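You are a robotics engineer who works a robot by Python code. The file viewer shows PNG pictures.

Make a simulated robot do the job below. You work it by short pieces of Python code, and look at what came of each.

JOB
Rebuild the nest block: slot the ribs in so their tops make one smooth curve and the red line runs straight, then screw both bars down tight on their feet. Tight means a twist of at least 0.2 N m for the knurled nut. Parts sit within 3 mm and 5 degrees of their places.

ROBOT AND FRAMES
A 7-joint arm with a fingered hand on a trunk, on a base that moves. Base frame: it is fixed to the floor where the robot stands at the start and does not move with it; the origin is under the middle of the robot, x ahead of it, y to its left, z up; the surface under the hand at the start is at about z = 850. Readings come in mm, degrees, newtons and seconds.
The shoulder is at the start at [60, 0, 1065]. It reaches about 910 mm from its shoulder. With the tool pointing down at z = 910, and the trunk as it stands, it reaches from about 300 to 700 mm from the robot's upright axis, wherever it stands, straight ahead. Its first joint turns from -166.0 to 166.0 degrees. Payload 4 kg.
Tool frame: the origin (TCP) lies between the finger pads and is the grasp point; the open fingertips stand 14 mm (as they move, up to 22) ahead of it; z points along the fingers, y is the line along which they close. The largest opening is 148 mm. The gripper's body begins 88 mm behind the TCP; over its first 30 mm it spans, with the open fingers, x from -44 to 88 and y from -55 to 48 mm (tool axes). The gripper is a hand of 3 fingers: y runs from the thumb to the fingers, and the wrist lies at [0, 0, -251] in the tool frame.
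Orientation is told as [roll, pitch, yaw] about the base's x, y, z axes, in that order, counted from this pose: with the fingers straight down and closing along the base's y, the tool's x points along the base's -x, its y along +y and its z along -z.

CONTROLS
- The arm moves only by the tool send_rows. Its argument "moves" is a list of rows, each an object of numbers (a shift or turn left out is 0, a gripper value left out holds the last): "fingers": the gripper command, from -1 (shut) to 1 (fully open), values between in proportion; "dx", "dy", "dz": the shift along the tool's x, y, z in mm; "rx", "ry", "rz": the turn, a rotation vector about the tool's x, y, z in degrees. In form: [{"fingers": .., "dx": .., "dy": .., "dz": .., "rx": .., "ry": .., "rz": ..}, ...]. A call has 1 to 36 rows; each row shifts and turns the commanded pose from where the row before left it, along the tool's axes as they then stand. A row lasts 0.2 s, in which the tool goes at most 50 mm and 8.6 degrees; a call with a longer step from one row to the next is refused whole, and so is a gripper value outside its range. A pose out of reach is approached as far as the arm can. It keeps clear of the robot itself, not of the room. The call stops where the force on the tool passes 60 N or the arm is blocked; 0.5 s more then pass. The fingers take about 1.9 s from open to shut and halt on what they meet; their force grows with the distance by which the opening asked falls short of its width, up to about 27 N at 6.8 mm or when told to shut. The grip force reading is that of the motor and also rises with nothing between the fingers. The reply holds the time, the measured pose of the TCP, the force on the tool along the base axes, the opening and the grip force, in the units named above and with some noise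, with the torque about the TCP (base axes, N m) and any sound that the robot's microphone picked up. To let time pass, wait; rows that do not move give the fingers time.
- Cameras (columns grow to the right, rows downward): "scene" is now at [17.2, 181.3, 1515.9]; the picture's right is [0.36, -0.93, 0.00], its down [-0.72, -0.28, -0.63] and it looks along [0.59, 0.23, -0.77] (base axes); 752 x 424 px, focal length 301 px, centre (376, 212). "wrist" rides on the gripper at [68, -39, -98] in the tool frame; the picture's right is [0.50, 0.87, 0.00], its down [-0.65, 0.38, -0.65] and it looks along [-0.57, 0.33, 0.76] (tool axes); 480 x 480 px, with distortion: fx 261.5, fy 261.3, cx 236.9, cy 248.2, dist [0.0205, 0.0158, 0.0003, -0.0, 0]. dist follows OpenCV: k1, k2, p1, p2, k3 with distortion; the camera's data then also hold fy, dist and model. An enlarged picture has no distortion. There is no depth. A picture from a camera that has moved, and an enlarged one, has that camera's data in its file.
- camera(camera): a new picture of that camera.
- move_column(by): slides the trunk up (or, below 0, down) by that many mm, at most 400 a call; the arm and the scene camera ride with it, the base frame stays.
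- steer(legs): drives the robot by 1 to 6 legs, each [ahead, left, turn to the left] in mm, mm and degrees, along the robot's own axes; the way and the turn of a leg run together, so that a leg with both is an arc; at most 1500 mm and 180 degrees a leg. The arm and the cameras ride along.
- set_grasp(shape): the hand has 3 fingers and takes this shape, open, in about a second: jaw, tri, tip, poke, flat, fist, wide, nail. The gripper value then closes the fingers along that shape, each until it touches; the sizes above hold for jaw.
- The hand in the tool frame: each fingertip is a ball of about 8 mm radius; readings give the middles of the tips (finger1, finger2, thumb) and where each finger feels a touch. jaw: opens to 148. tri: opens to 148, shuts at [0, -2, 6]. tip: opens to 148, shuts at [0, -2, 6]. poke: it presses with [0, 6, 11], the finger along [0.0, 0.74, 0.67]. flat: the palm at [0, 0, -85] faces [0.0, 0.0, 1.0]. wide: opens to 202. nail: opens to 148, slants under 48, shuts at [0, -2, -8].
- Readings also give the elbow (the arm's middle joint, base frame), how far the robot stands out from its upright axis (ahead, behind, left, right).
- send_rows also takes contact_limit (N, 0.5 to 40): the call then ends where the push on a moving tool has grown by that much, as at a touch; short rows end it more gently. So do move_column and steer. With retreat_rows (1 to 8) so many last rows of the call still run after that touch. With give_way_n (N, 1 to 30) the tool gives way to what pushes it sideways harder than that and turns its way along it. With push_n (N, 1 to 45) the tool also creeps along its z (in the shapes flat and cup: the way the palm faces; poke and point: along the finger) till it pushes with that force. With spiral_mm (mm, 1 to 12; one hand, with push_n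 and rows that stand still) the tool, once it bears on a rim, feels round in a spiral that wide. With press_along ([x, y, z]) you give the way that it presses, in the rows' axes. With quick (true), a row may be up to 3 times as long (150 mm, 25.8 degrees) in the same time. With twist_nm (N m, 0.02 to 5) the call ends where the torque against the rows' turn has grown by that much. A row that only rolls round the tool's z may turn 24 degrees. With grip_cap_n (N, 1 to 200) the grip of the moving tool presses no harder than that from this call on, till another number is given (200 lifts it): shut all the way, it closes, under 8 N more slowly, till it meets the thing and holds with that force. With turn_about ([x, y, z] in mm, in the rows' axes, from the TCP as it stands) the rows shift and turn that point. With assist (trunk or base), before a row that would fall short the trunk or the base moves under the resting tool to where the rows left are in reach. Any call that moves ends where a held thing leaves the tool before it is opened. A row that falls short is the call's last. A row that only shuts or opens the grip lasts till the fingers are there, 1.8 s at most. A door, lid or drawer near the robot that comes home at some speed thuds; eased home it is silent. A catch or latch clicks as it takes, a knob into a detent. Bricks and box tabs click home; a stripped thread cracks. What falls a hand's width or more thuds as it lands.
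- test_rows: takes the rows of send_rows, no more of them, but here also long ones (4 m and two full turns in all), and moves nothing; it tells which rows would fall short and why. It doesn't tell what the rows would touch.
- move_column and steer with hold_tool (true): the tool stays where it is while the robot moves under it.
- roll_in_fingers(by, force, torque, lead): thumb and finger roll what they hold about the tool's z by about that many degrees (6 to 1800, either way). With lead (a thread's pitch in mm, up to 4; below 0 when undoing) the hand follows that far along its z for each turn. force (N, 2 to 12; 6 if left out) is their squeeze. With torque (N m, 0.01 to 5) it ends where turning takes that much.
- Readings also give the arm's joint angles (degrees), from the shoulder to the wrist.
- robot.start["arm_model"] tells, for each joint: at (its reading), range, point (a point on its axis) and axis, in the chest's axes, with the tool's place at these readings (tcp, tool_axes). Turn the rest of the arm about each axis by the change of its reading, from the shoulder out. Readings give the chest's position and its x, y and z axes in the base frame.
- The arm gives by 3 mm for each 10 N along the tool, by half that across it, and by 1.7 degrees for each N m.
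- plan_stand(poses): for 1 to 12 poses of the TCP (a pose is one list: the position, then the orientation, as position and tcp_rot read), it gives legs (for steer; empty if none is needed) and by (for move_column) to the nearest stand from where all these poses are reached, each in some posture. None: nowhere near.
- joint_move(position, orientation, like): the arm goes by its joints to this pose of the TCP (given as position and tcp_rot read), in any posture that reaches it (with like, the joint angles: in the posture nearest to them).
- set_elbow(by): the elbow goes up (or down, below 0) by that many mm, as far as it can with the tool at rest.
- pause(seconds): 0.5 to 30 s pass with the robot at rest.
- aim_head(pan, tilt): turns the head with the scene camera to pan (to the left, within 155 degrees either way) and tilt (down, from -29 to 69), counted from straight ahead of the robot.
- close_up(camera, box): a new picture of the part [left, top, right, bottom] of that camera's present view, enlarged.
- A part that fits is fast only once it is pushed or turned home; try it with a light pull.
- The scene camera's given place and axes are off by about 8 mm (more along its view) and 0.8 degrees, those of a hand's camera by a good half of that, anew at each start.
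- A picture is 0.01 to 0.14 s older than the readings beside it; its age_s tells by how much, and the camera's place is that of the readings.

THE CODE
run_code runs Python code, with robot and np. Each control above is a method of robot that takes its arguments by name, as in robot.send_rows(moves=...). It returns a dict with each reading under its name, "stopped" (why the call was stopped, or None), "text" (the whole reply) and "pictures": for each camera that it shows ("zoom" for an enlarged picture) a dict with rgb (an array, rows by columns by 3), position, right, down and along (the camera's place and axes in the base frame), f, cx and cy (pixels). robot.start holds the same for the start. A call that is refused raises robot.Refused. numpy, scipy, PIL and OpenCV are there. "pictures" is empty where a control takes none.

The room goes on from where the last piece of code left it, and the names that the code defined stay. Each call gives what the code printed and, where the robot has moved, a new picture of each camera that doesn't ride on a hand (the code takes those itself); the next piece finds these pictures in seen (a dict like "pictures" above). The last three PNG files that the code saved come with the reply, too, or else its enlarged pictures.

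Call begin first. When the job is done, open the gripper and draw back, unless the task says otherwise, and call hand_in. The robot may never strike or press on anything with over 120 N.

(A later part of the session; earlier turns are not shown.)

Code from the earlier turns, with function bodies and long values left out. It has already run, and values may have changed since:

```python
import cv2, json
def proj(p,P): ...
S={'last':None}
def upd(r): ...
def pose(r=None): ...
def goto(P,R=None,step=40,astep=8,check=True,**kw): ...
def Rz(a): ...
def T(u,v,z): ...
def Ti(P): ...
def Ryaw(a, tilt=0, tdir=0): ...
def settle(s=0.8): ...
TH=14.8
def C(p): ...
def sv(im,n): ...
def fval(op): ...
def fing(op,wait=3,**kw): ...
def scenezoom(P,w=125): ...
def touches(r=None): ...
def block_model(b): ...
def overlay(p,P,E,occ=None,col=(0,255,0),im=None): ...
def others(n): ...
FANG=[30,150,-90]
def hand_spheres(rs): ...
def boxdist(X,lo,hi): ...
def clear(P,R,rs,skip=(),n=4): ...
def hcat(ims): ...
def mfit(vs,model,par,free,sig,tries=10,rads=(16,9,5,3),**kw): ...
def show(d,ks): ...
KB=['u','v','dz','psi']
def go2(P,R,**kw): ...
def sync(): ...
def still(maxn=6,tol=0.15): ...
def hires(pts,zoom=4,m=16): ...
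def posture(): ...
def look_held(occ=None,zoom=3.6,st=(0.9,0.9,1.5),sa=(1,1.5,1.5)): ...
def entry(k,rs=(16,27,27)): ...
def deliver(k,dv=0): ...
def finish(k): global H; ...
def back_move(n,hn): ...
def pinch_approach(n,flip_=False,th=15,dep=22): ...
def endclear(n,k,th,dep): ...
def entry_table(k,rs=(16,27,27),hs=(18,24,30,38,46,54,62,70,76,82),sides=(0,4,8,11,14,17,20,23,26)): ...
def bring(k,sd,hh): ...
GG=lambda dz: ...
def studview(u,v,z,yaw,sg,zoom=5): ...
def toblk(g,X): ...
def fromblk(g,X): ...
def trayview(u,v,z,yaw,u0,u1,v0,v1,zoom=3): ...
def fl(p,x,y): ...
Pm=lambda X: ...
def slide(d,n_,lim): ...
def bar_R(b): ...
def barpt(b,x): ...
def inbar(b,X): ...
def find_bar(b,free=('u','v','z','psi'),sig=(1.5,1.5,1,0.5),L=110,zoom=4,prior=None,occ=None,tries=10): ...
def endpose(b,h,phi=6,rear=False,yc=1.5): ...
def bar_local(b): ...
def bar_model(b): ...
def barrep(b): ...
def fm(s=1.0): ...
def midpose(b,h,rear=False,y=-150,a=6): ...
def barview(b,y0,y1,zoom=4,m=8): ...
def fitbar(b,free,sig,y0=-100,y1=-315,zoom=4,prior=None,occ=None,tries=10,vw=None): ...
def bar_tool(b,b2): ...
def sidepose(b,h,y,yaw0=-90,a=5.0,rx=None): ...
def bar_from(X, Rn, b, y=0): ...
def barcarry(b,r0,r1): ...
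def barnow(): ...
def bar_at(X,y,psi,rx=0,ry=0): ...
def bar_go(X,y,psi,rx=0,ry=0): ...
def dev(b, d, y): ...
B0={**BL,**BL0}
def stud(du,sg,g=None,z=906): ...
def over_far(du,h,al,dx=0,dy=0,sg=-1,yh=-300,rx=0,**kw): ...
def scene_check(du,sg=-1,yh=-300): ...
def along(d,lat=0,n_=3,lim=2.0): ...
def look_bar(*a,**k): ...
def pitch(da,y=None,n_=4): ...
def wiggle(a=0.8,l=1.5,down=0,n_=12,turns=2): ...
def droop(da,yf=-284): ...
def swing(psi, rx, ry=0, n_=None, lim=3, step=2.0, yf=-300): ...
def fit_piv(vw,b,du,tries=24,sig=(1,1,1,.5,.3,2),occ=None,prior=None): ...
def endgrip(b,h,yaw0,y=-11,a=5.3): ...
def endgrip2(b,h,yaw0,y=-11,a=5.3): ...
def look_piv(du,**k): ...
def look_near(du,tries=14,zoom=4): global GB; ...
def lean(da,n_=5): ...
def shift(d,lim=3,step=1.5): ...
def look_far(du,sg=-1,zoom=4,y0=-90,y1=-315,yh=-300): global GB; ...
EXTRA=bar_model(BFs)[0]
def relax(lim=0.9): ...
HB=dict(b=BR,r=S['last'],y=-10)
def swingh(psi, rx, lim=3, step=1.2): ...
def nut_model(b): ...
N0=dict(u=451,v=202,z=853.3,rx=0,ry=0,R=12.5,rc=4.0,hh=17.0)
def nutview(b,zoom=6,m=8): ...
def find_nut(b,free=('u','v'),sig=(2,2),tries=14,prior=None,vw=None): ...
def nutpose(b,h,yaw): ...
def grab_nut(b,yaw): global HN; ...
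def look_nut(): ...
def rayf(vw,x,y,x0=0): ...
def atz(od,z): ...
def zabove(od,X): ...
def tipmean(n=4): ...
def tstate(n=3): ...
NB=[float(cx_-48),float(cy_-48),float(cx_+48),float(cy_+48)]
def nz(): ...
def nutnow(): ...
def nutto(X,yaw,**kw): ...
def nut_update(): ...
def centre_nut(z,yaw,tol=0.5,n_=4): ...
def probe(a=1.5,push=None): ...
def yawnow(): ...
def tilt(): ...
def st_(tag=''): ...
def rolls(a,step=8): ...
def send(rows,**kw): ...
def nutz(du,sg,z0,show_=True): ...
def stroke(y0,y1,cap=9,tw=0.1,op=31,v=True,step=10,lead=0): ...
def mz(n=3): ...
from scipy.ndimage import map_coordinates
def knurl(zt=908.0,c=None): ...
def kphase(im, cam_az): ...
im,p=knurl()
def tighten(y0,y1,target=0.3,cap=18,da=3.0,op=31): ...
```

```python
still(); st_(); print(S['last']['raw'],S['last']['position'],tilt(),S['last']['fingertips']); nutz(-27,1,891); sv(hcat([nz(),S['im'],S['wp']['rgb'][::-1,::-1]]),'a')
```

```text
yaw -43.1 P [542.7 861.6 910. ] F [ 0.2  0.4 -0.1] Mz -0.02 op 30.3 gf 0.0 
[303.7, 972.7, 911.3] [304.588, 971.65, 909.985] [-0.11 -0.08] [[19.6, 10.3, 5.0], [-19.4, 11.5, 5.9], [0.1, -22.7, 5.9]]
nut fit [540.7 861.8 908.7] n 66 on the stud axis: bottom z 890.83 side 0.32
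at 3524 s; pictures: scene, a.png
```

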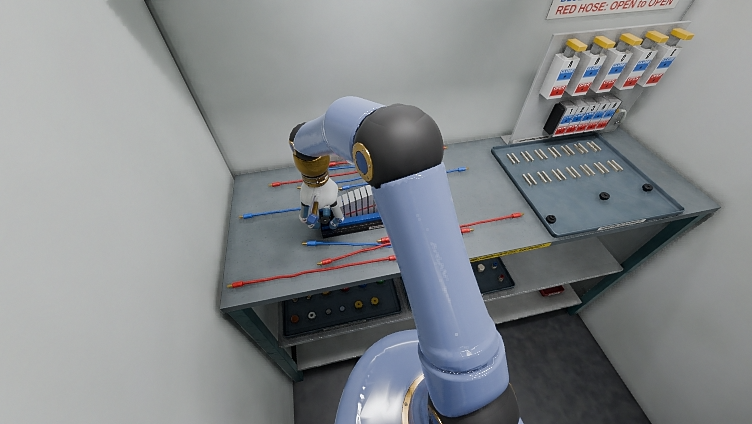

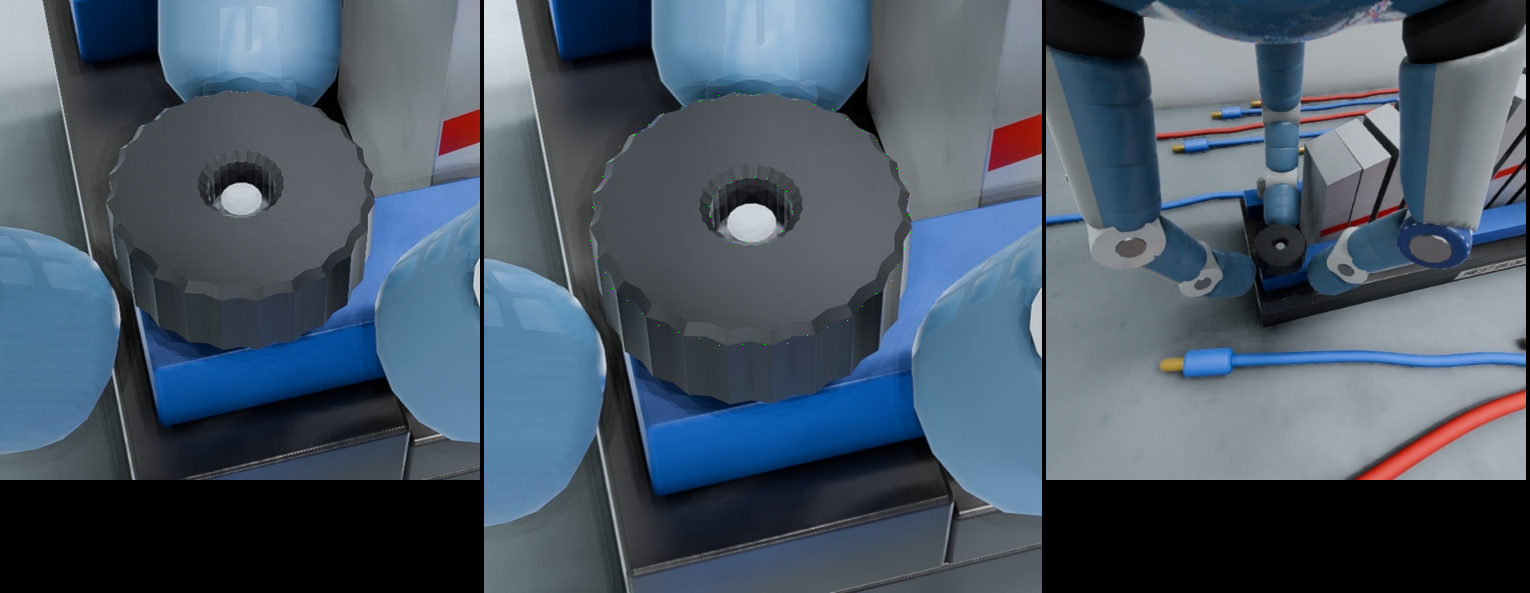

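```python
def nut_px():
    # height of the hand over the nut, from where the nut's top shows in the wrist picture
    P,R=pose(); b={**N0,'u':Ti(P)[0],'v':Ti(P)[1],'z':P[2]-17}
    f=find_nut(b,('u','v'),(1,1),tries=6); P,R=pose(); return R.T@(T(f['u'],f['v'],f['z'])-P)
P,R=pose(); goto(P+[0,0,-1.5],R,step=2); still(); st_(); print(touches())
tighten(-16,-43,cap=18,target=0.31,da=3); sv(S['im'],'a')
```

```text
yaw -43.1 P [542.4 861.5 909.8] F [-0.   0.1 -0. ] Mz 0.02 op 30.3 gf 0.0 
[None, None, None]
free: Mz -0.010 [-0.1  0.1  0. ] [None, None, None]
shut: Mz 0.065 [-0.1  2.3  0.2] gf 17.7
yaw -18.6 M 0.095 F [-1.5 -0.3 -2.3] gf 18.0 
yaw -21.6 M 0.105 F [-1.9 -1.1 -0.3] gf 17.3 
yaw -24.8 M 0.105 F [-3.4 -1.8 -0.6] gf 17.8 
yaw -27.8 M -0.005 F [ 0.6 -0.1  0.1] gf 12.6 
yaw -30.9 M -0.065 F [ 3.1  1.4 -0.1] gf 17.6 
yaw -33.7 M -0.020 F [3.6 1.1 0. ] gf 18.4 
yaw -36.8 M 0.030 F [3.  1.7 0.2] gf 18.4 
yaw -39.6 M 0.165 F [ 2.5 -0.3  0.4] gf 17.8 
yaw -42.6 M 0.165 F [2.8 1.9 0.2] gf 18.2 
hold M 0.192 [ 2.4  1.5 -0. ] [[539.2, 873.2, 905.1], [554.7, 858.8, 904.9], [533.2, 852.5, 905.1]]
at 3554 s; pictures: scene, a.png
```

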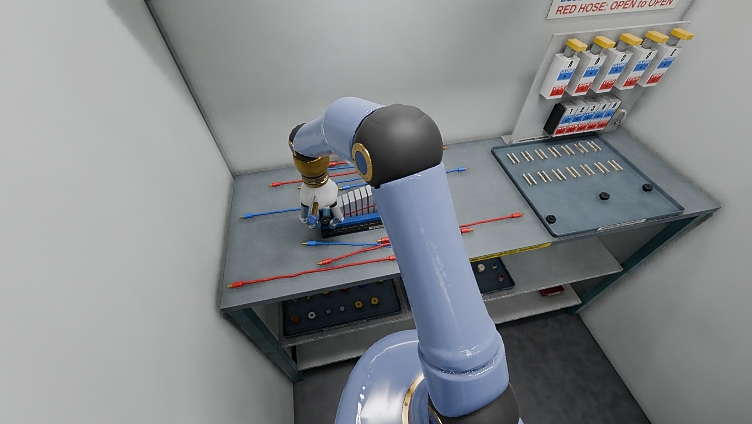

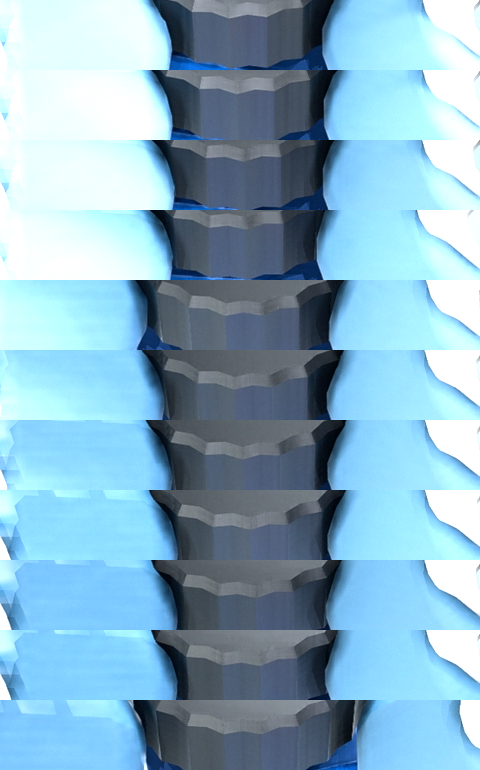

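```python
def tighten(y0,y1,target=0.3,cap=200,da=3.0,op=31,shut=0,nm=2):
    r=send(rolls(yawnow()-y0,10)+[{}]*2); M0,F0=mz(4); print('free: Mz %.3f'%M0,F0.round(1),touches())
    if np.linalg.norm(F0)>2: raise RuntimeError('touch')
    send([{'fingers':fval(shut)}]+[{}]*5,grip_cap_n=cap); M1,F1=mz(2); r=S['last']; print('shut: Mz %.3f'%M1,F1.round(1),'gf',r['gripper_force'],r['opening'],r['fingertips']); strips=[nz()[242:332]]
    while yawnow()-da>y1-1:
        r=send([{'rz':da/2}]*2+[{}]); M,F=mz(nm); q=S['last']; print('yaw %.1f'%yawnow(),'M %.3f'%r['torque'][2],'%.3f'%(M-M0),'F',F.round(1),'gf',q['gripper_force'],q['opening'],q['fingertips'],'z',q['position'][2],[l for l in (r['text']+q['text']).split('\n') if 'sound' in l or 'crack' in l] or ''); strips.append(nz()[242:332])
        if M-M0>target: break
    M,F=mz(5); print('hold M %.3f'%(M-M0),F.round(1),touches())
    send([{'fingers':fval(op)}]+[{}]*2); strips.append(nz()[242:332]); S['im']=np.clip(np.vstack(strips).astype(float)*1.5,0,255).astype(np.uint8); return M-M0
still(); st_()
tighten(-16,-43,target=0.31,da=3); sv(S['im'],'a')
```

```text
yaw -43.0 P [543.5 861.3 908.7] F [-0.3  0.1 -0.1] Mz -0.01 op 30.9 gf 0.1 
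free: Mz -0.015 [0.3 0.  1. ] [None, None, [538.6, 837.9, 891.6]]
shut: Mz 0.100 [ 1.  -1.7 -0. ] gf 27.5 21.9 [[16.4, 7.7, 4.8], [-16.1, 9.6, 5.2], [0.3, -16.8, 5.0]]
yaw -18.8 M 0.190 0.160 F [-0.5 -3.3  0.3] gf 27.1 19.7 [[10.6, 10.0, 2.4], [-9.0, -12.3, -3.3], [-0.5, -11.0, 2.7]] z 909.6 
yaw -21.9 M -0.010 0.000 F [-18.9  -8.1   0.6] gf 27.1 18.6 [[12.1, 8.2, 3.1], [-9.7, -10.9, -1.7], [-0.1, -11.4, 1.7]] z 910.5 
yaw -24.9 M 0.000 -0.015 F [-18.7  -9.    0.5] gf 26.6 18.6 [[12.3, 7.0, 3.3], [-9.7, -10.9, -1.7], [0.1, -10.8, 3.1]] z 910.5 
yaw -27.9 M -0.040 0.010 F [-19.5  -8.1   0.8] gf 27.1 18.6 [[13.2, 6.3, 3.0], [-8.7, -11.1, -2.5], [-0.3, -10.9, 2.7]] z 910.6 
yaw -30.9 M -0.020 -0.005 F [-19.1  -6.7   0.5] gf 26.9 18.5 [[12.9, 5.1, 3.1], [-8.7, -11.1, -2.5], [-0.3, -10.9, 2.7]] z 910.7 
yaw -33.9 M 0.030 0.035 F [-20.  -13.    2.4] gf 27.1 12.9 [[6.0, -6.2, -1.3], [-7.2, -8.3, -1.6], [-0.3, -7.7, 2.3]] z 910.5 
yaw -36.5 M 0.260 0.275 F [-21.  -15.    3.5] gf 26.7 12.0 [[5.1, -7.1, 0.4], [-6.2, -7.1, -1.2], [-0.3, -7.7, 2.3]] z 910.7 
yaw -38.8 M 0.580 0.545 F [-20.  -14.6   3.2] gf 26.9 11.9 [[5.1, -7.1, 0.4], [-6.2, -7.1, -1.2], [-0.3, -7.7, 2.3]] z 910.8 
hold M 0.533 [-20.  -14.3   3.2] [None, [559.0, 838.3, 927.7], [530.0, 851.6, 907.0]]
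at 3580 s; pictures: scene, a.png
```

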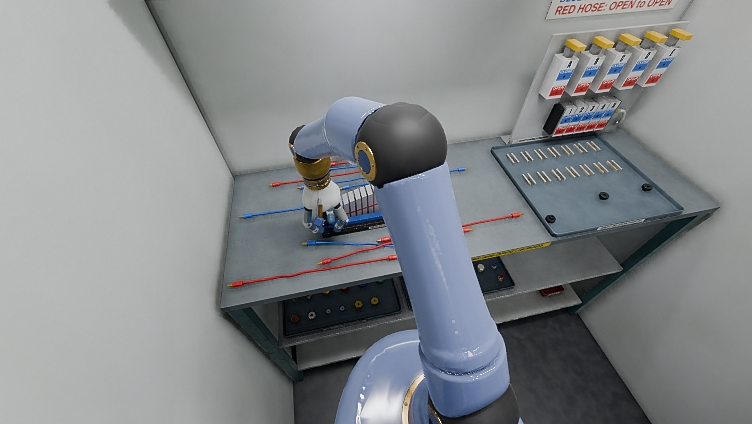

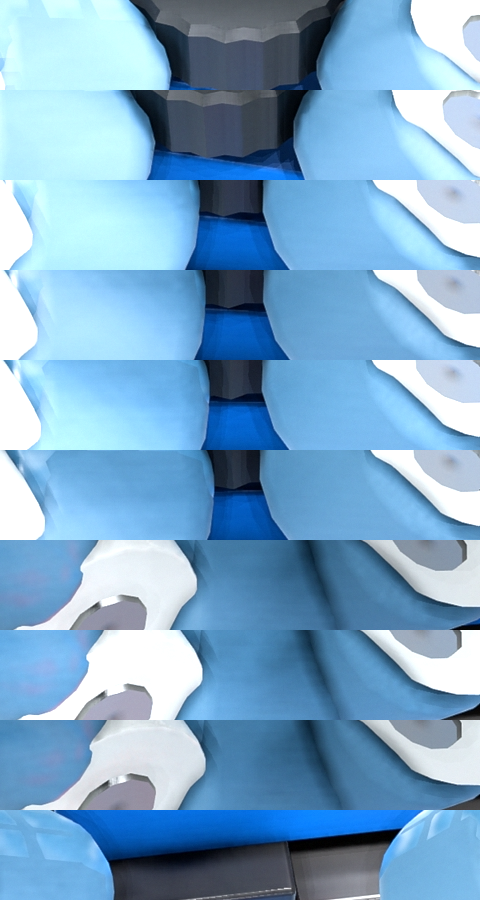

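```python
print(S['last']['text']); r=settle(0.6); print(r['text']); sync(); st_(); print(touches())
z=scenezoom(T(560,800,890),w=200); sv(z['rgb'],'b'); sv(hcat([S['wp']['rgb'][::-1,::-1],nz()]),'a')
```

```text
t: 3580.0
position: [289.8, 959.3, 911.6]
tcp_rot: [-2.7, 0.0, -22.8]
force: [-18.0, -7.6, 2.9]
mean force: [-8.78, -3.61, 1.17]
torque: [-0.22, 0.0, 0.1]
opening: 30.6
gripper_force: 0.0
shape: tip
fingertips: [[20.5, 11.2, 6.5], [-11.4, -0.2, -0.2], [0.3, -22.8, 5.3]]
touch: [-, [-11.9, 6.1, 2.6], -]
joint angles: [-14.2, 34.4, 9.0, 93.0, -7.7, 55.6, -27.8]
elbow: [75.1, 798.5, 1328.5]
out of reach, approached as far as the arm can: row 1 (row 1: the arm can't take that pose from this posture; short by 0.0 mm and 3.0 degrees)
joints allow a turn about the tool's z of: [250.0, -180.0]
trunk travel left (down, up): [-503.0, 87.0]
robot x, y, heading: [-170.5, 675.8, 13.3]
stands out: [580.0, 296.0, 324.0, 286.0]
chest position: [-175.7, 676.5, 1067.9]
chest axes: [[0.9734, 0.2292, 0.0018], [-0.2292, 0.9734, 0.0003], [-0.0017, -0.0007, 1.0]]
head pan, tilt: [-10.0, 50.1]
t: 3580.6
position: [288.8, 959.4, 912.2]
tcp_rot: [-2.8, 0.2, -22.7]
force: [-22.3, -11.3, 6.7]
mean force: [-20.03, -9.43, 4.74]
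torque: [-0.24, 0.05, 0.16]
opening: 31.3
gripper_force: 0.1
shape: tip
fingertips: [[20.5, 11.2, 6.5], [-13.2, 1.7, 0.9], [0.3, -22.8, 5.3]]
touch: [-, [-12.1, 6.8, 3.2], -]
joint angles: [-14.2, 34.3, 9.0, 93.1, -7.6, 55.8, -27.8]
elbow: [75.1, 798.5, 1328.5]
trunk travel left (down, up): [-503.0, 87.0]
robot x, y, heading: [-170.5, 675.9, 13.3]
stands out: [578.0, 296.0, 324.0, 286.0]
chest position: [-176.2, 676.2, 1067.9]
chest axes: [[0.9734, 0.2293, 0.0025], [-0.2293, 0.9734, 0.0004], [-0.0023, -0.001, 1.0]]
head pan, tilt: [-10.0, 50.1]
 yaw -37.5 P [524.1 851.5 912.5] F [-21.8  -4.    4.7] Mz 0.16 op 31.3 gf 0.1 
[None, [537.8, 849.4, 908.9], None]
at 3581 s; pictures: scene, b.png, a.png
```

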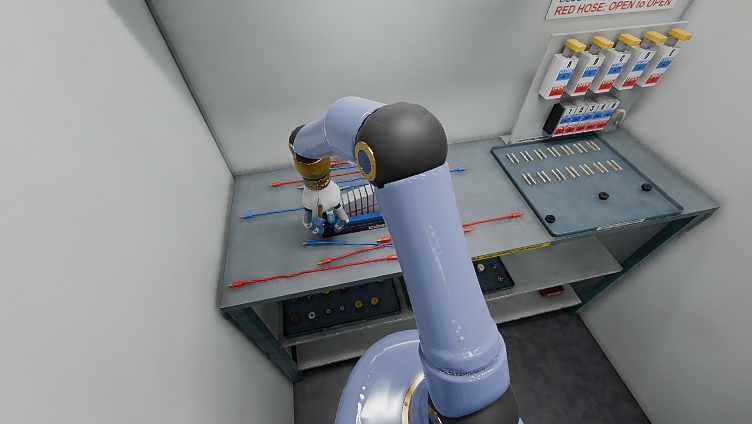

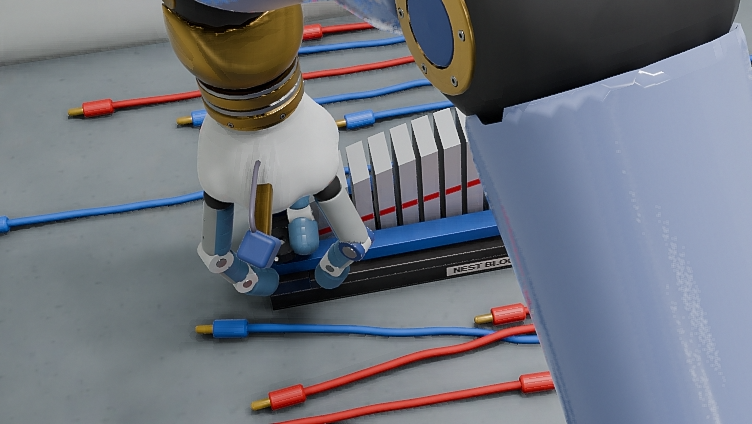

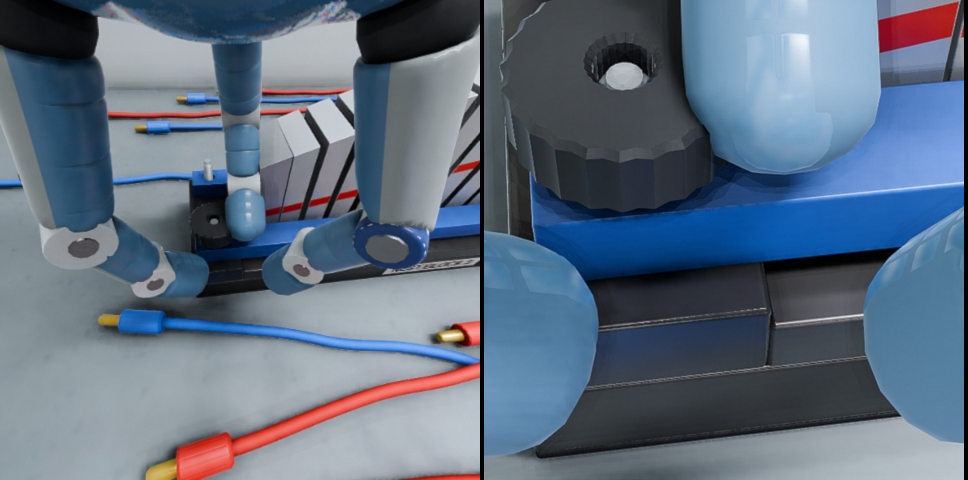

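```python
def mv(d,n_=2,wait=3,**kw):
    P,R=pose(); dd=R.T@T(*d)/n_; r=send([dict(dx=float(dd[0]),dy=float(dd[1]),dz=float(dd[2]))]*n_+[{}]*wait,**kw); sync(); st_(str(d)); print('   ',tilt(),r['fingertips'][1],touches()); return r
r=mv((-6,0,0),3)
```

```text
(-6, 0, 0) yaw -37.7 P [535.1 862.2 910.2] F [ 0.7  0.3 -0.2] Mz 0.02 op 32.3 gf 0.0 
    [-1.18 -1.52] [-22.1, 12.8, 7.2] [None, [554.1, 859.7, 902.7], None]
at 3582 s; pictures: scene
```

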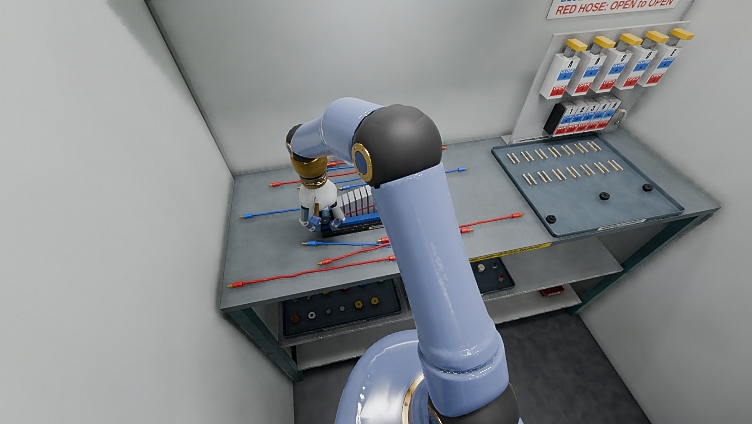

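```python
goto(T(540,862,911),Ryaw(-30),step=2,contact_limit=4); still(); st_(); print(touches())
goto(T(540,862,950),Ryaw(-30),step=5,contact_limit=4); fing(70,4,grip_cap_n=9); go2(T(510,840,985),Ryaw(-30)); still()
vw=hires([T(*fromblk(B0,[a,c_,z_])) for a in (-42,42) for c_ in (60,166) for z_ in (850,940)],zoom=3,m=6)
oc=others('x')+EXTRA
g=mfit([vw],block_model,B0,KB,[1,1.2,.5,.1],occ=oc,prior={'dz':1.0,'psi':3},ds=2.5,tries=8,rads=(10,6,4,2.5)); show(g,KB)
im=overlay(vw,*block_model(g),occ=oc,col=(255,0,255)); sv(im[::-1,::-1],'a'); sv(S['wp']['rgb'][::-1,::-1],'b')
```

```text
yaw -30.2 P [540.5 861.2 910.2] F [-0.3  0.1  0.2] Mz -0.01 op 32.6 gf 0.0 
[None, None, None]
{'u': 571.56, 'v': 712.4, 'dz': 0.25, 'psi': 0.61, 'med': 0.35, 'n': 198.0, 'N': 247.0, 'sc': 53.58}
at 3591 s; pictures: scene, a.png, b.png
```

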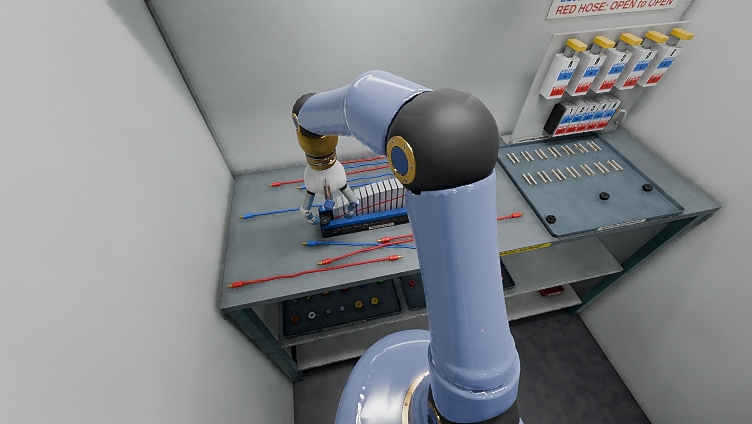

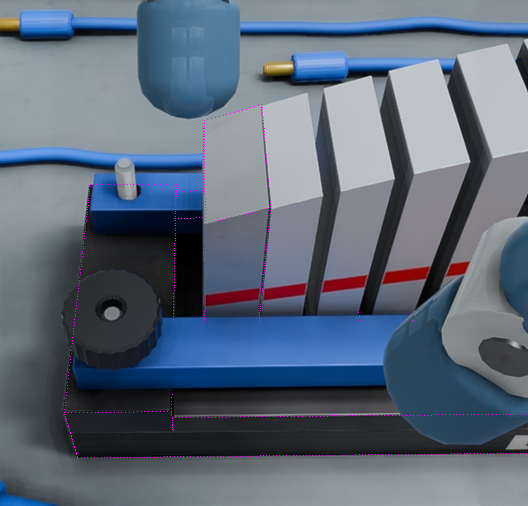

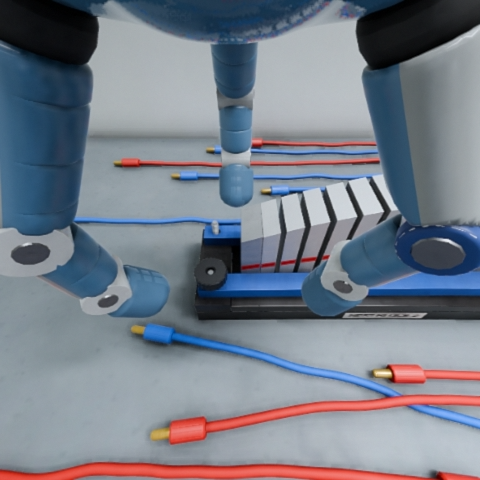

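```python
print(FANG, {k:round(float(v),1) for k,v in HB['b'].items()})
NUTS=[(-27,1)]
def clear2(P,R,rs,skip=None,n=2):
    sp=hand_spheres(rs); X=Ti(P+sp[:,:3]@R.T); out=list(clear(P,R,rs,n=3))
    Xb=np.array([toblk(B0,x) for x in X])
    for du in (-27,27):
        d=boxdist(Xb,[du-9,-160,879],[du+9,160,891.3])-sp[:,3]; out.append((round(float(d.min()),1),'bar%d'%du,int(sp[d.argmin(),4])))
        for sg in (1,-1):
            if (du,sg)==skip: continue
            s=stud(du,sg); Rr,zt=(12.9,908.2) if (du,sg) in NUTS else (3,906)
            d=np.hypot(np.maximum(np.hypot(X[:,0]-s[0],X[:,1]-s[1])-Rr,0),np.maximum(X[:,2]-zt,0))-sp[:,3]; out.append((round(float(d.min()),1),'nut%d,%d'%(du,sg),int(sp[d.argmin(),4])))
    return sorted(out)[:n]
def radii(c,D=18.5):
    out=[]
    for ang in FANG:
        e_=np.array([np.cos(np.radians(ang)),np.sin(np.radians(ang))]); a_=e_@c; out.append(a_+np.sqrt(D*D-(c@c-a_*a_)))
    return out
def offpose(s,c,yaw,z):
    R=Ryaw(yaw); return T(s[0],s[1],z)-R@np.array([c[0],c[1],0]),R
c=np.array([-3,-8.]); rs=radii(c); print(rs)
for y in range(-75,0,5):
    P,R=offpose(stud(-27,1),c,y,909.3)
    print(y,[x for x in clear2(P,R,rs,(-27,1),n=3) if 'bar' not in x[1]][:1],[x for x in clear2(P,R,[max(rs)+3]*3,(-27,1),n=4) if 'bar' not in x[1]][:2],[x for x in clear2(P,R,rs,(-27,1),n=9) if 'bar' in x[1]][:1])
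```

```text
[30, 150, -90] {'u': 596.1, 'v': 862.3, 'z': 901.0, 'psi': 0.2, 'rx': 3.0, 'ry': 0.0, 'med': 0.2, 'n': 306.0, 'N': 329.0, 'sc': 71.4, 'w': 7.8, 'h': 11.7, 'e': 11.9, 'hr': 3.7}
[np.float64(11.08764146395821), np.float64(15.066694559872218), np.float64(26.255136263528684)]
-75 [(-10.1, 'endL', 11)] [(-14.8, 'endL', 11), (-4.7, 'f5', 11)] [(3.8, 'bar-27', 2)]
-70 [(-7.8, 'endL', 11)] [(-12.1, 'endL', 11), (-0.7, 'f5', 10)] [(4.2, 'bar-27', 2)]
-65 [(-4.9, 'endL', 11)] [(-8.5, 'endL', 11), (3.8, 'f5', 10)] [(4.7, 'bar-27', 2)]
-60 [(-1.4, 'endL', 11)] [(-4.2, 'endL', 11), (7.9, 'nut27,1', 12)] [(5.1, 'bar-27', 2)]
-55 [(2.2, 'endL', 11)] [(0.2, 'endL', 11), (5.2, 'nut27,1', 12)] [(5.0, 'bar-27', 22)]
-50 [(6.0, 'endL', 11)] [(3.0, 'nut27,1', 12), (4.5, 'endL', 11)] [(4.4, 'bar-27', 22)]
-45 [(9.6, 'endL', 10)] [(1.5, 'nut27,1', 12), (8.8, 'endL', 11)] [(3.8, 'bar-27', 22)]
-40 [(12.2, 'nut27,1', 11)] [(1.1, 'nut27,1', 12), (13.1, 'endL', 11)] [(3.1, 'bar-27', 22)]
-35 [(12.9, 'nut27,1', 11)] [(1.9, 'nut27,1', 12), (13.3, 'blkL', 12)] [(2.5, 'bar-27', 22)]
-30 [(12.5, 'endL', 22)] [(3.6, 'nut27,1', 12), (13.3, 'blkL', 12)] [(1.9, 'bar-27', 22)]
-25 [(10.7, 'endL', 22)] [(6.1, 'nut27,1', 12), (11.5, 'endL', 22)] [(1.4, 'bar-27', 22)]
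-20 [(8.9, 'endL', 22)] [(9.1, 'nut27,1', 12), (9.5, 'endL', 22)] [(1.1, 'bar-27', 22)]
-15 [(7.1, 'endL', 22)] [(7.5, 'endL', 22), (11.0, 'f5', 21)] [(1.0, 'bar-27', 22)]
-10 [(5.3, 'endL', 22)] [(5.5, 'endL', 22), (7.9, 'f5', 21)] [(1.0, 'bar-27', 22)]
-5 [(3.4, 'endL', 22)] [(3.5, 'endL', 22), (4.6, 'f5', 21)] [(1.0, 'bar-27', 22)]
at 3591 s; pictures: none, as the robot has not moved
```

```python
def place_off(s,c,yaw,z,tol=0.6):
    P,R=offpose(s,c,yaw,z)
    for i in range(4):
        e=Ti(P-pose()[0])
        if np.hypot(e[0],e[1])<tol and abs(e[2])<tol and abs(yawnow()-yaw)<1: break
        r=goto(P,R,step=4,contact_limit=3); still()
        if r['stopped']: raise RuntimeError('touch')
    print('placed',Ti(pose()[0]-P).round(1),touches())
def tighten2(c,y1,target=0.3,cap=16,da=3.0,nm=2):
    c=np.array(c,float); op=2*(max(radii(c))+3.2)-15
    M0,F0=mz(4); print('free: Mz %.3f'%M0,F0.round(1),touches())
    def Mn():
        M,F=mz(nm); P,R=pose(); a=Ti(R@np.array([c[0],c[1],0])); return M-M0-(a[0]*(F-F0)[1]-a[1]*(F-F0)[0])/1000,F-F0
    send([{'fingers':-1}]+[{}]*5,grip_cap_n=cap); M,F=Mn(); r=S['last']; t0=np.array(r['fingertips']); print('shut: M %.3f'%M,F.round(1),'gf',r['gripper_force'],r['fingertips'],r.get('touch')); strips=[nz()[200:330]]; best=0; ok=True
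    while yawnow()-da>y1-1:
        r=send([{'rz':da/2}]*2+[{}],turn_about=[float(c[0]),float(c[1]),0.]); d=np.abs(np.array(r['fingertips'])-t0).max()
        if d>4.5: print('SLIP',r['fingertips']); ok=False; break
        M,F=Mn(); q=S['last']; print('yaw %.1f'%yawnow(),'M %.3f'%M,'F',F.round(1),'gf',q['gripper_force'],q['fingertips'],[l for l in (r['text']+q['text']).split('\n') if 'sound' in l or 'crack' in l] or ''); best=max(best,M)
        if np.abs(np.array(q['fingertips'])-t0).max()>4.5 or np.linalg.norm(F)>10: print('SLIP'); ok=False; break
        strips.append(nz()[200:330])
        if M>target: break
    if ok:
        Ms=[Mn()[0] for i in range(3)]; print('hold M %.3f'%np.mean(Ms),touches())
    send([{'fingers':fval(op)}]+[{}]*2); strips.append(nz()[200:330]); S['im']=np.clip(np.vstack(strips).astype(float)*1.3,0,255).astype(np.uint8); return best
c=np.array([-3,-8.]); fing(44,3); s=stud(-27,1)
P,R=offpose(s,c,-18,945); go2(P,R); P,R=offpose(s,c,-18,920); go2(P,R,vmax=6); still(); place_off(s,c,-18,909.6); sv(hcat([nz(),S['wp']['rgb'][::-1,::-1]]),'b')
tighten2(c,-45,cap=16); sv(S['im'],'a')
```

```text
STOPPED stopped in row 1: the force on the tool changed by as much as was asked; the commanded pose now lies on the row's line, as far along as the tool got
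Traceback (most recent call last):
  File "code250", line 26, in <module>
    P,R=offpose(s,c,-18,945); go2(P,R); P,R=offpose(s,c,-18,920); go2(P,R,vmax=6); still(); place_off(s,c,-18,909.6); sv(hcat([nz(),S['wp']['rgb'][::-1,::-1]]),'b')
                                                                                            ~~~~~~~~~^^^^^^^^^^^^^^^
  File "code250", line 7, in place_off
    if r['stopped']: raise RuntimeError('touch')
                     ^^^^^^^^^^^^^^^^^^^^^^^^^^^
RuntimeError: touch
at 3604 s; pictures: scene
```

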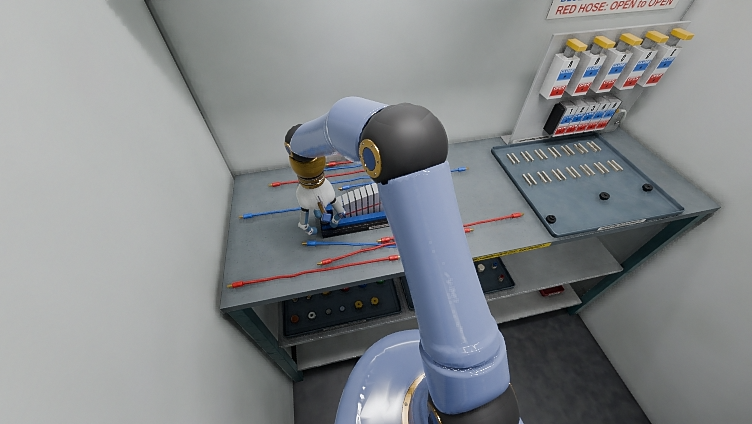

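```python
st_(); print(touches(),Ti(offpose(s,c,-18,909.6)[0])); fm(); print(touches()); sv(hcat([nz(),S['wp']['rgb'][::-1,::-1]]),'b')
```

```text
yaw -18.4 P [539.9 870.9 907.8] F [0.1 0.2 0.7] Mz 0.03 op 42.8 gf 0.1 
[None, None, [534.8, 839.1, 892.7]] [541.36 870.47 909.6 ]
F [-0.23 -0.2   0.26] M [-0.02 -0.01 -0.01] gf 0.1 op 42.8 z 908.5
[None, None, [535.1, 839.1, 894.0]]
at 3605 s; pictures: scene, b.png
```

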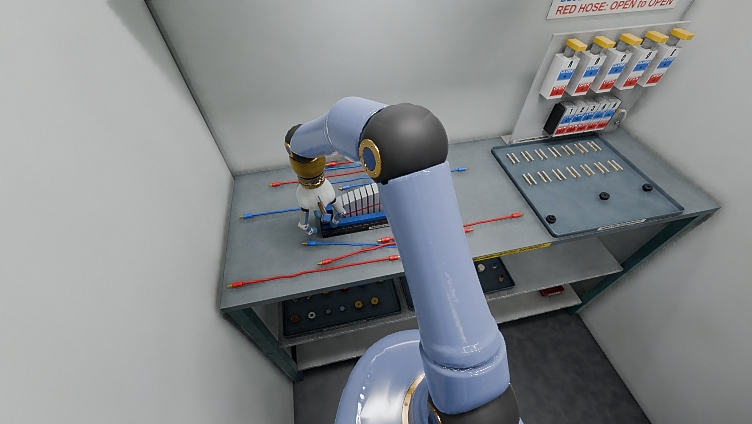

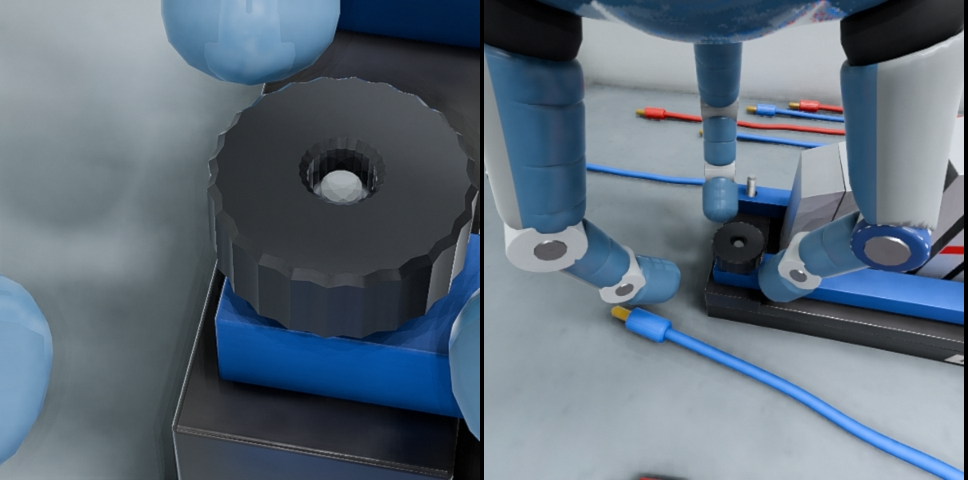

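```python
mv((1.2,-0.3,0.7),1)
tighten2(c,-45,cap=16); sv(S['im'],'a')
```

```text
(1.2, -0.3, 0.7) yaw -18.3 P [541.  871.1 909.4] F [ 0.2 -0.1  0.1] Mz -0.04 op 42.7 gf 0.1 
    [-0.23  0.11] [-26.2, 14.7, 5.6] [None, None, None]
free: Mz 0.015 [ 0.1 -0.1  0.2] [None, None, None]
shut: M -0.060 [-2.4  3.2 -0.3] gf 16.1 [[7.6, 5.6, 4.5], [-9.2, 8.3, 5.2], [0.0, -26.0, 6.0]] [[3.7, 0.5, 5.1], [-7.4, 2.8, 4.6], [-2.0, -21.2, 5.7]]
yaw -20.9 M 0.023 F [-2.6  4.9 -0.1] gf 16.2 [[6.9, 3.7, 5.3], [-10.2, 7.6, 5.1], [0.0, -26.0, 6.0]] 
yaw -23.8 M 0.065 F [-2.   6.  -0.2] gf 15.8 [[6.9, 3.7, 5.3], [-7.8, 7.1, 4.3], [0.0, -26.0, 6.0]] 
yaw -27.0 M 0.085 F [-2.3  6.1 -0.1] gf 15.8 [[6.5, 2.3, 4.9], [-8.6, 8.7, 4.4], [0.0, -26.0, 6.0]] 
yaw -29.8 M 0.109 F [-2.4  6.1 -0.1] gf 16.5 [[6.5, 2.3, 4.9], [-8.6, 8.7, 4.4], [0.0, -26.0, 6.0]] 
yaw -32.8 M 0.120 F [-4.   6.3 -0.4] gf 16.0 [[7.3, 3.7, 4.4], [-7.7, 7.8, 5.5], [0.0, -26.0, 6.0]] 
yaw -35.6 M 0.152 F [-3.3  6.6 -0.1] gf 16.1 [[6.7, 4.2, 5.2], [-8.7, 7.7, 4.8], [0.2, -26.1, 4.8]] 
yaw -38.7 M 0.155 F [-3.7  5.6 -0.2] gf 15.8 [[6.7, 4.2, 5.2], [-8.7, 7.7, 4.8], [0.2, -26.1, 4.8]] 
yaw -41.9 M 0.154 F [-2.7  7.1 -0.1] gf 16.0 [[6.5, 3.6, 4.3], [-8.7, 7.7, 4.8], [0.2, -26.1, 4.8]] 
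yaw -44.7 M 0.167 F [-2.8  8.5 -0.1] gf 16.1 [[7.3, 2.9, 4.0], [-8.0, 7.6, 5.1], [0.2, -26.1, 4.8]] 
hold M 0.155 [[543.6, 874.8, 904.4], [553.8, 869.6, 903.7], [530.8, 857.1, 903.5]]
at 3634 s; pictures: scene, a.png
```

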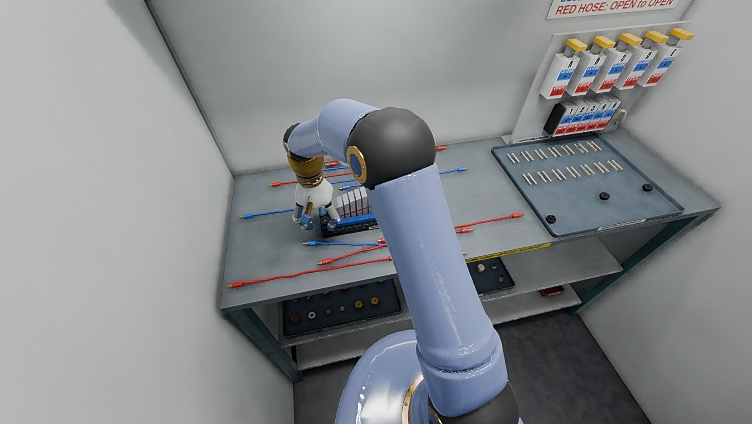

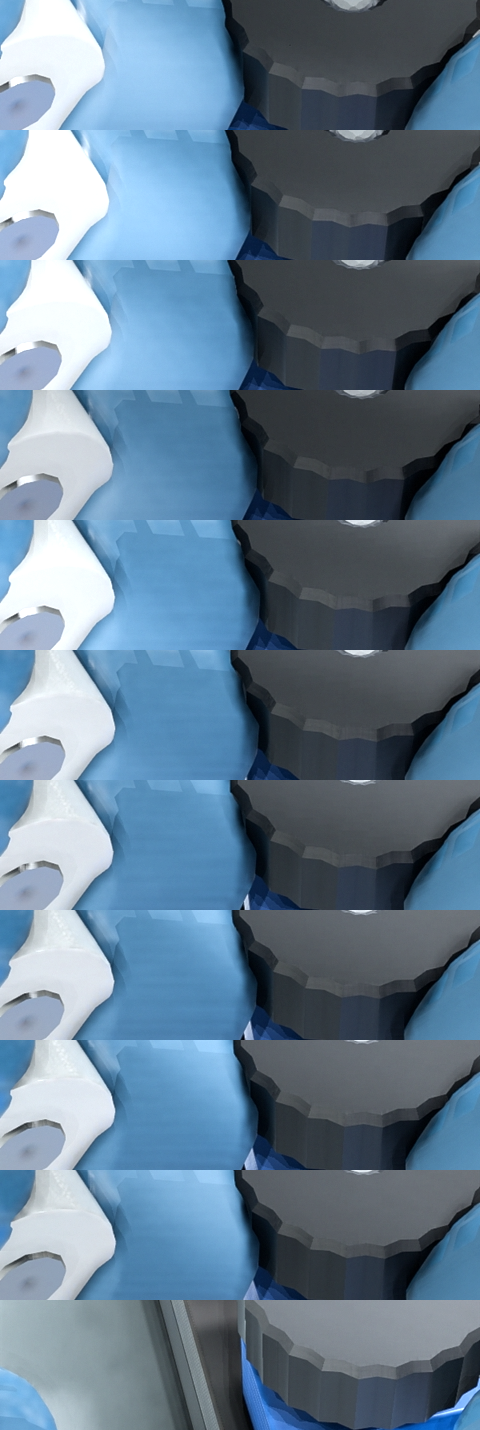

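```python
still(); st_(); P,R=pose(); ey=Ti(R[:,1]); ex=Ti(R[:,0]); print(ey,ex,S['last']['fingertips'])
def tF(): 
    r=S['last']; P,R=pose(); return (R.T@np.array(r['mean force'])).round(1)
# press the open thumb on the rim
r=send([{'dy':1.0}]*9,contact_limit=6); settle(0.6); print(r['stopped'],tF(),S['last'].get('touch'),S['last']['fingertips'][2])
for i in range(6):
    r=send([{'dx':-1.0}]+[{}]*3); print('dx',tF(),r.get('touch'),r['fingertips'][2],r['torque'][2])
for i in range(6):
    r=send([{'dx':1.0}]+[{}]*3); print('back',tF(),r.get('touch'),r['fingertips'][2],r['torque'][2])
send([{'dy':-2.0}]*3+[{}]*2); still(); st_(); print(touches())
```

```text
yaw -44.3 P [545.7 873.7 907.1] F [ 0.3  0.1 -0.4] Mz 0.03 op 45.0 gf 0.1 
[ 0.7   0.72 -0.  ] [-0.72  0.7   0.  ] [[27.4, 15.2, 6.1], [-25.9, 14.7, 5.3], [-0.1, -30.2, 5.8]]
stopped in row 9: the force on the tool changed by as much as was asked; the commanded pose now lies on the row's line, as far along as the tool got [ 0.9 -6.2 -0.6] [None, None, [0.1, -25.4, 5.8]] [-0.6, -30.3, 6.1]
dx [ 1.7 -8.1 -0.7] [None, None, [-1.3, -25.9, 5.4]] [0.1, -29.8, 5.6] -0.02
dx [ 2.6 -7.9  0.5] [None, None, [-0.5, -24.4, 5.6]] [0.1, -29.8, 5.6] -0.07
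dx [ 3.5 -7.6  1.1] [None, None, [-1.2, -24.7, 6.3]] [0.1, -29.8, 5.6] -0.1
dx [ 4.7 -8.5 -0.4] [None, None, [-1.0, -24.6, 5.7]] [0.1, -29.8, 5.6] -0.13
dx [ 4.8 -8.8 -0. ] [None, [-37.3, 25.2, 0.6], [-1.3, -24.8, 6.2]] [0.1, -29.8, 5.6] -0.12
dx [ 5.4 -9.6 -0.8] [None, [-37.5, 24.8, 1.3], [-1.2, -25.2, 6.5]] [0.1, -29.8, 5.6] -0.11
back [ 4.6 -9.4 -0.2] [None, [-36.9, 23.8, 1.6], [-1.1, -25.4, 6.0]] [0.1, -29.8, 5.6] -0.13
back [ 3.9 -9.9 -1.1] [None, [-36.7, 24.8, 1.8], [-1.3, -24.0, 6.3]] [0.1, -29.8, 5.6] -0.13
back [  2.1 -10.1  -1.6] [None, [-36.8, 24.5, 2.3], [-0.6, -24.5, 5.8]] [0.1, -29.8, 5.6] -0.14
back [ 0.3 -9.1 -0.6] [None, [-38.0, 24.7, 1.3], [-0.5, -24.8, 5.5]] [0.1, -29.8, 5.6] -0.06
back [-0.4 -8.5 -1. ] [None, [-38.1, 25.0, 2.1], [-1.3, -25.2, 5.5]] [0.1, -29.8, 5.6] 0.02
back [-1.5 -7.8 -0.6] [None, [-38.5, 25.4, 1.1], [-1.0, -23.6, 5.0]] [0.1, -29.8, 5.6] 0.01
 yaw -45.2 P [547.6 870.5 908.8] F [-1.  -0.7  0.2] Mz 0.01 op 42.2 gf 0.0 
[None, None, [532.7, 854.9, 902.8]]
at 3652 s; pictures: scene
```

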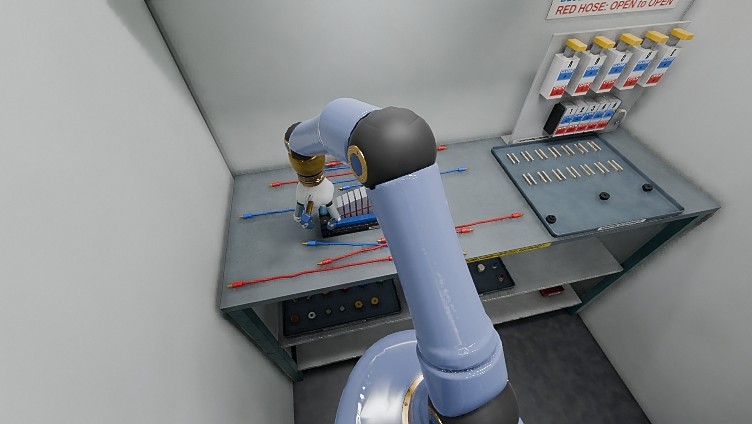

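```python
mv((-2.5,-2.5,1),2)
P,R=pose(); goto(P+[0,0,40],R,step=5,contact_limit=4); go2(T(490,880,1000),Ryaw(-30)); r=upd(robot.set_grasp(shape='tri')); print(r['fingertips']); fing(31,5,grip_cap_n=12); print(S['last']['fingertips'])
c=np.array([0,0.]); s=stud(-27,1)+[0.2,-0.3,0]
P,R=offpose(s,c,-18,945); go2(P,R); P,R=offpose(s,c,-18,920); go2(P,R,vmax=6); still()
def down_to(s,c,yaw,z):
    P,R=offpose(s,c,yaw,z+3); goto(P,R,step=3,contact_limit=3); still()
    for i in range(3):
        P,R=offpose(s,c,yaw,z); e=Ti(P-pose()[0])
        if np.hypot(e[0],e[1])<0.8 and abs(e[2])<0.6: break
        r=goto(P,R,step=1.5,contact_limit=3); still()
    print('placed',Ti(pose()[0]-P).round(1),touches())
down_to(s,c,-18,909.3); sv(hcat([nz(),S['wp']['rgb'][::-1,::-1]]),'b')
tighten2(c,-43,cap=14); sv(S['im'],'a')
```

```text
(-2.5, -2.5, 1) yaw -45.1 P [545.6 868.8 910.5] F [ 0.3  0.2 -0.1] Mz 0.03 op 42.7 gf 0.1 
    [-0.26 -0.09] [-26.3, 15.3, 6.4] [None, None, None]
[[70.4, 39.6, 6.6], [-70.4, 39.7, 5.1], [0.0, -81.0, 6.7]]
[[19.8, 11.0, 5.6], [-19.6, 12.0, 5.7], [-0.2, -23.8, 4.6]]
placed [ 0.4 -0.1 -0. ] [None, None, None]
free: Mz -0.003 [-0.   0.   0.1] [None, None, None]
shut: M 0.013 [-0.3  2.3  0.1] gf 14.2 [[15.9, 8.9, 6.3], [-16.2, 9.2, 5.4], [-0.6, -16.3, 5.0]] [[10.8, 6.1, 5.4], [-11.1, 7.2, 4.7], [0.1, -11.1, 5.5]]
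yaw -21.0 M 0.033 F [0.4 2.7 0. ] gf 13.2 [[15.9, 8.9, 6.3], [-14.9, 10.1, 4.7], [-0.6, -16.3, 5.0]] 
yaw -24.1 M 0.087 F [ 0.5  3.1 -0.1] gf 14.6 [[16.4, 8.8, 6.1], [-14.9, 10.1, 4.7], [-0.6, -16.3, 5.0]] 
yaw -26.9 M 0.138 F [-0.   3.5 -0.1] gf 14.5 [[16.4, 8.8, 6.1], [-14.9, 10.1, 4.7], [-0.6, -16.3, 5.0]] 
yaw -30.0 M 0.208 F [-0.   2.7 -0. ] gf 14.1 [[15.3, 9.9, 5.6], [-15.3, 8.7, 4.9], [-0.6, -16.3, 5.0]] 
yaw -32.9 M 0.198 F [ 0.2  2.7 -0.4] gf 13.9 [[15.1, 10.3, 6.4], [-16.2, 8.9, 5.3], [-0.6, -16.3, 5.0]] 
yaw -35.8 M 0.198 F [ 2.2  2.2 -0.1] gf 14.3 [[16.6, 8.8, 4.6], [-15.5, 10.1, 4.7], [-0.6, -16.3, 5.0]] 
yaw -38.8 M 0.193 F [ 2.4  2.7 -0. ] gf 14.0 [[16.6, 8.8, 4.6], [-15.5, 10.1, 4.7], [-0.6, -16.3, 5.0]] 
yaw -41.6 M 0.177 F [ 0.4  2.7 -0.3] gf 13.8 [[15.7, 9.3, 5.6], [-15.5, 10.1, 4.7], [0.8, -17.8, 4.3]] 
hold M 0.204 [[540.2, 874.1, 902.5], [556.3, 858.8, 902.8], [535.2, 853.7, 903.7]]
at 3696 s; pictures: scene, b.png, a.png
```

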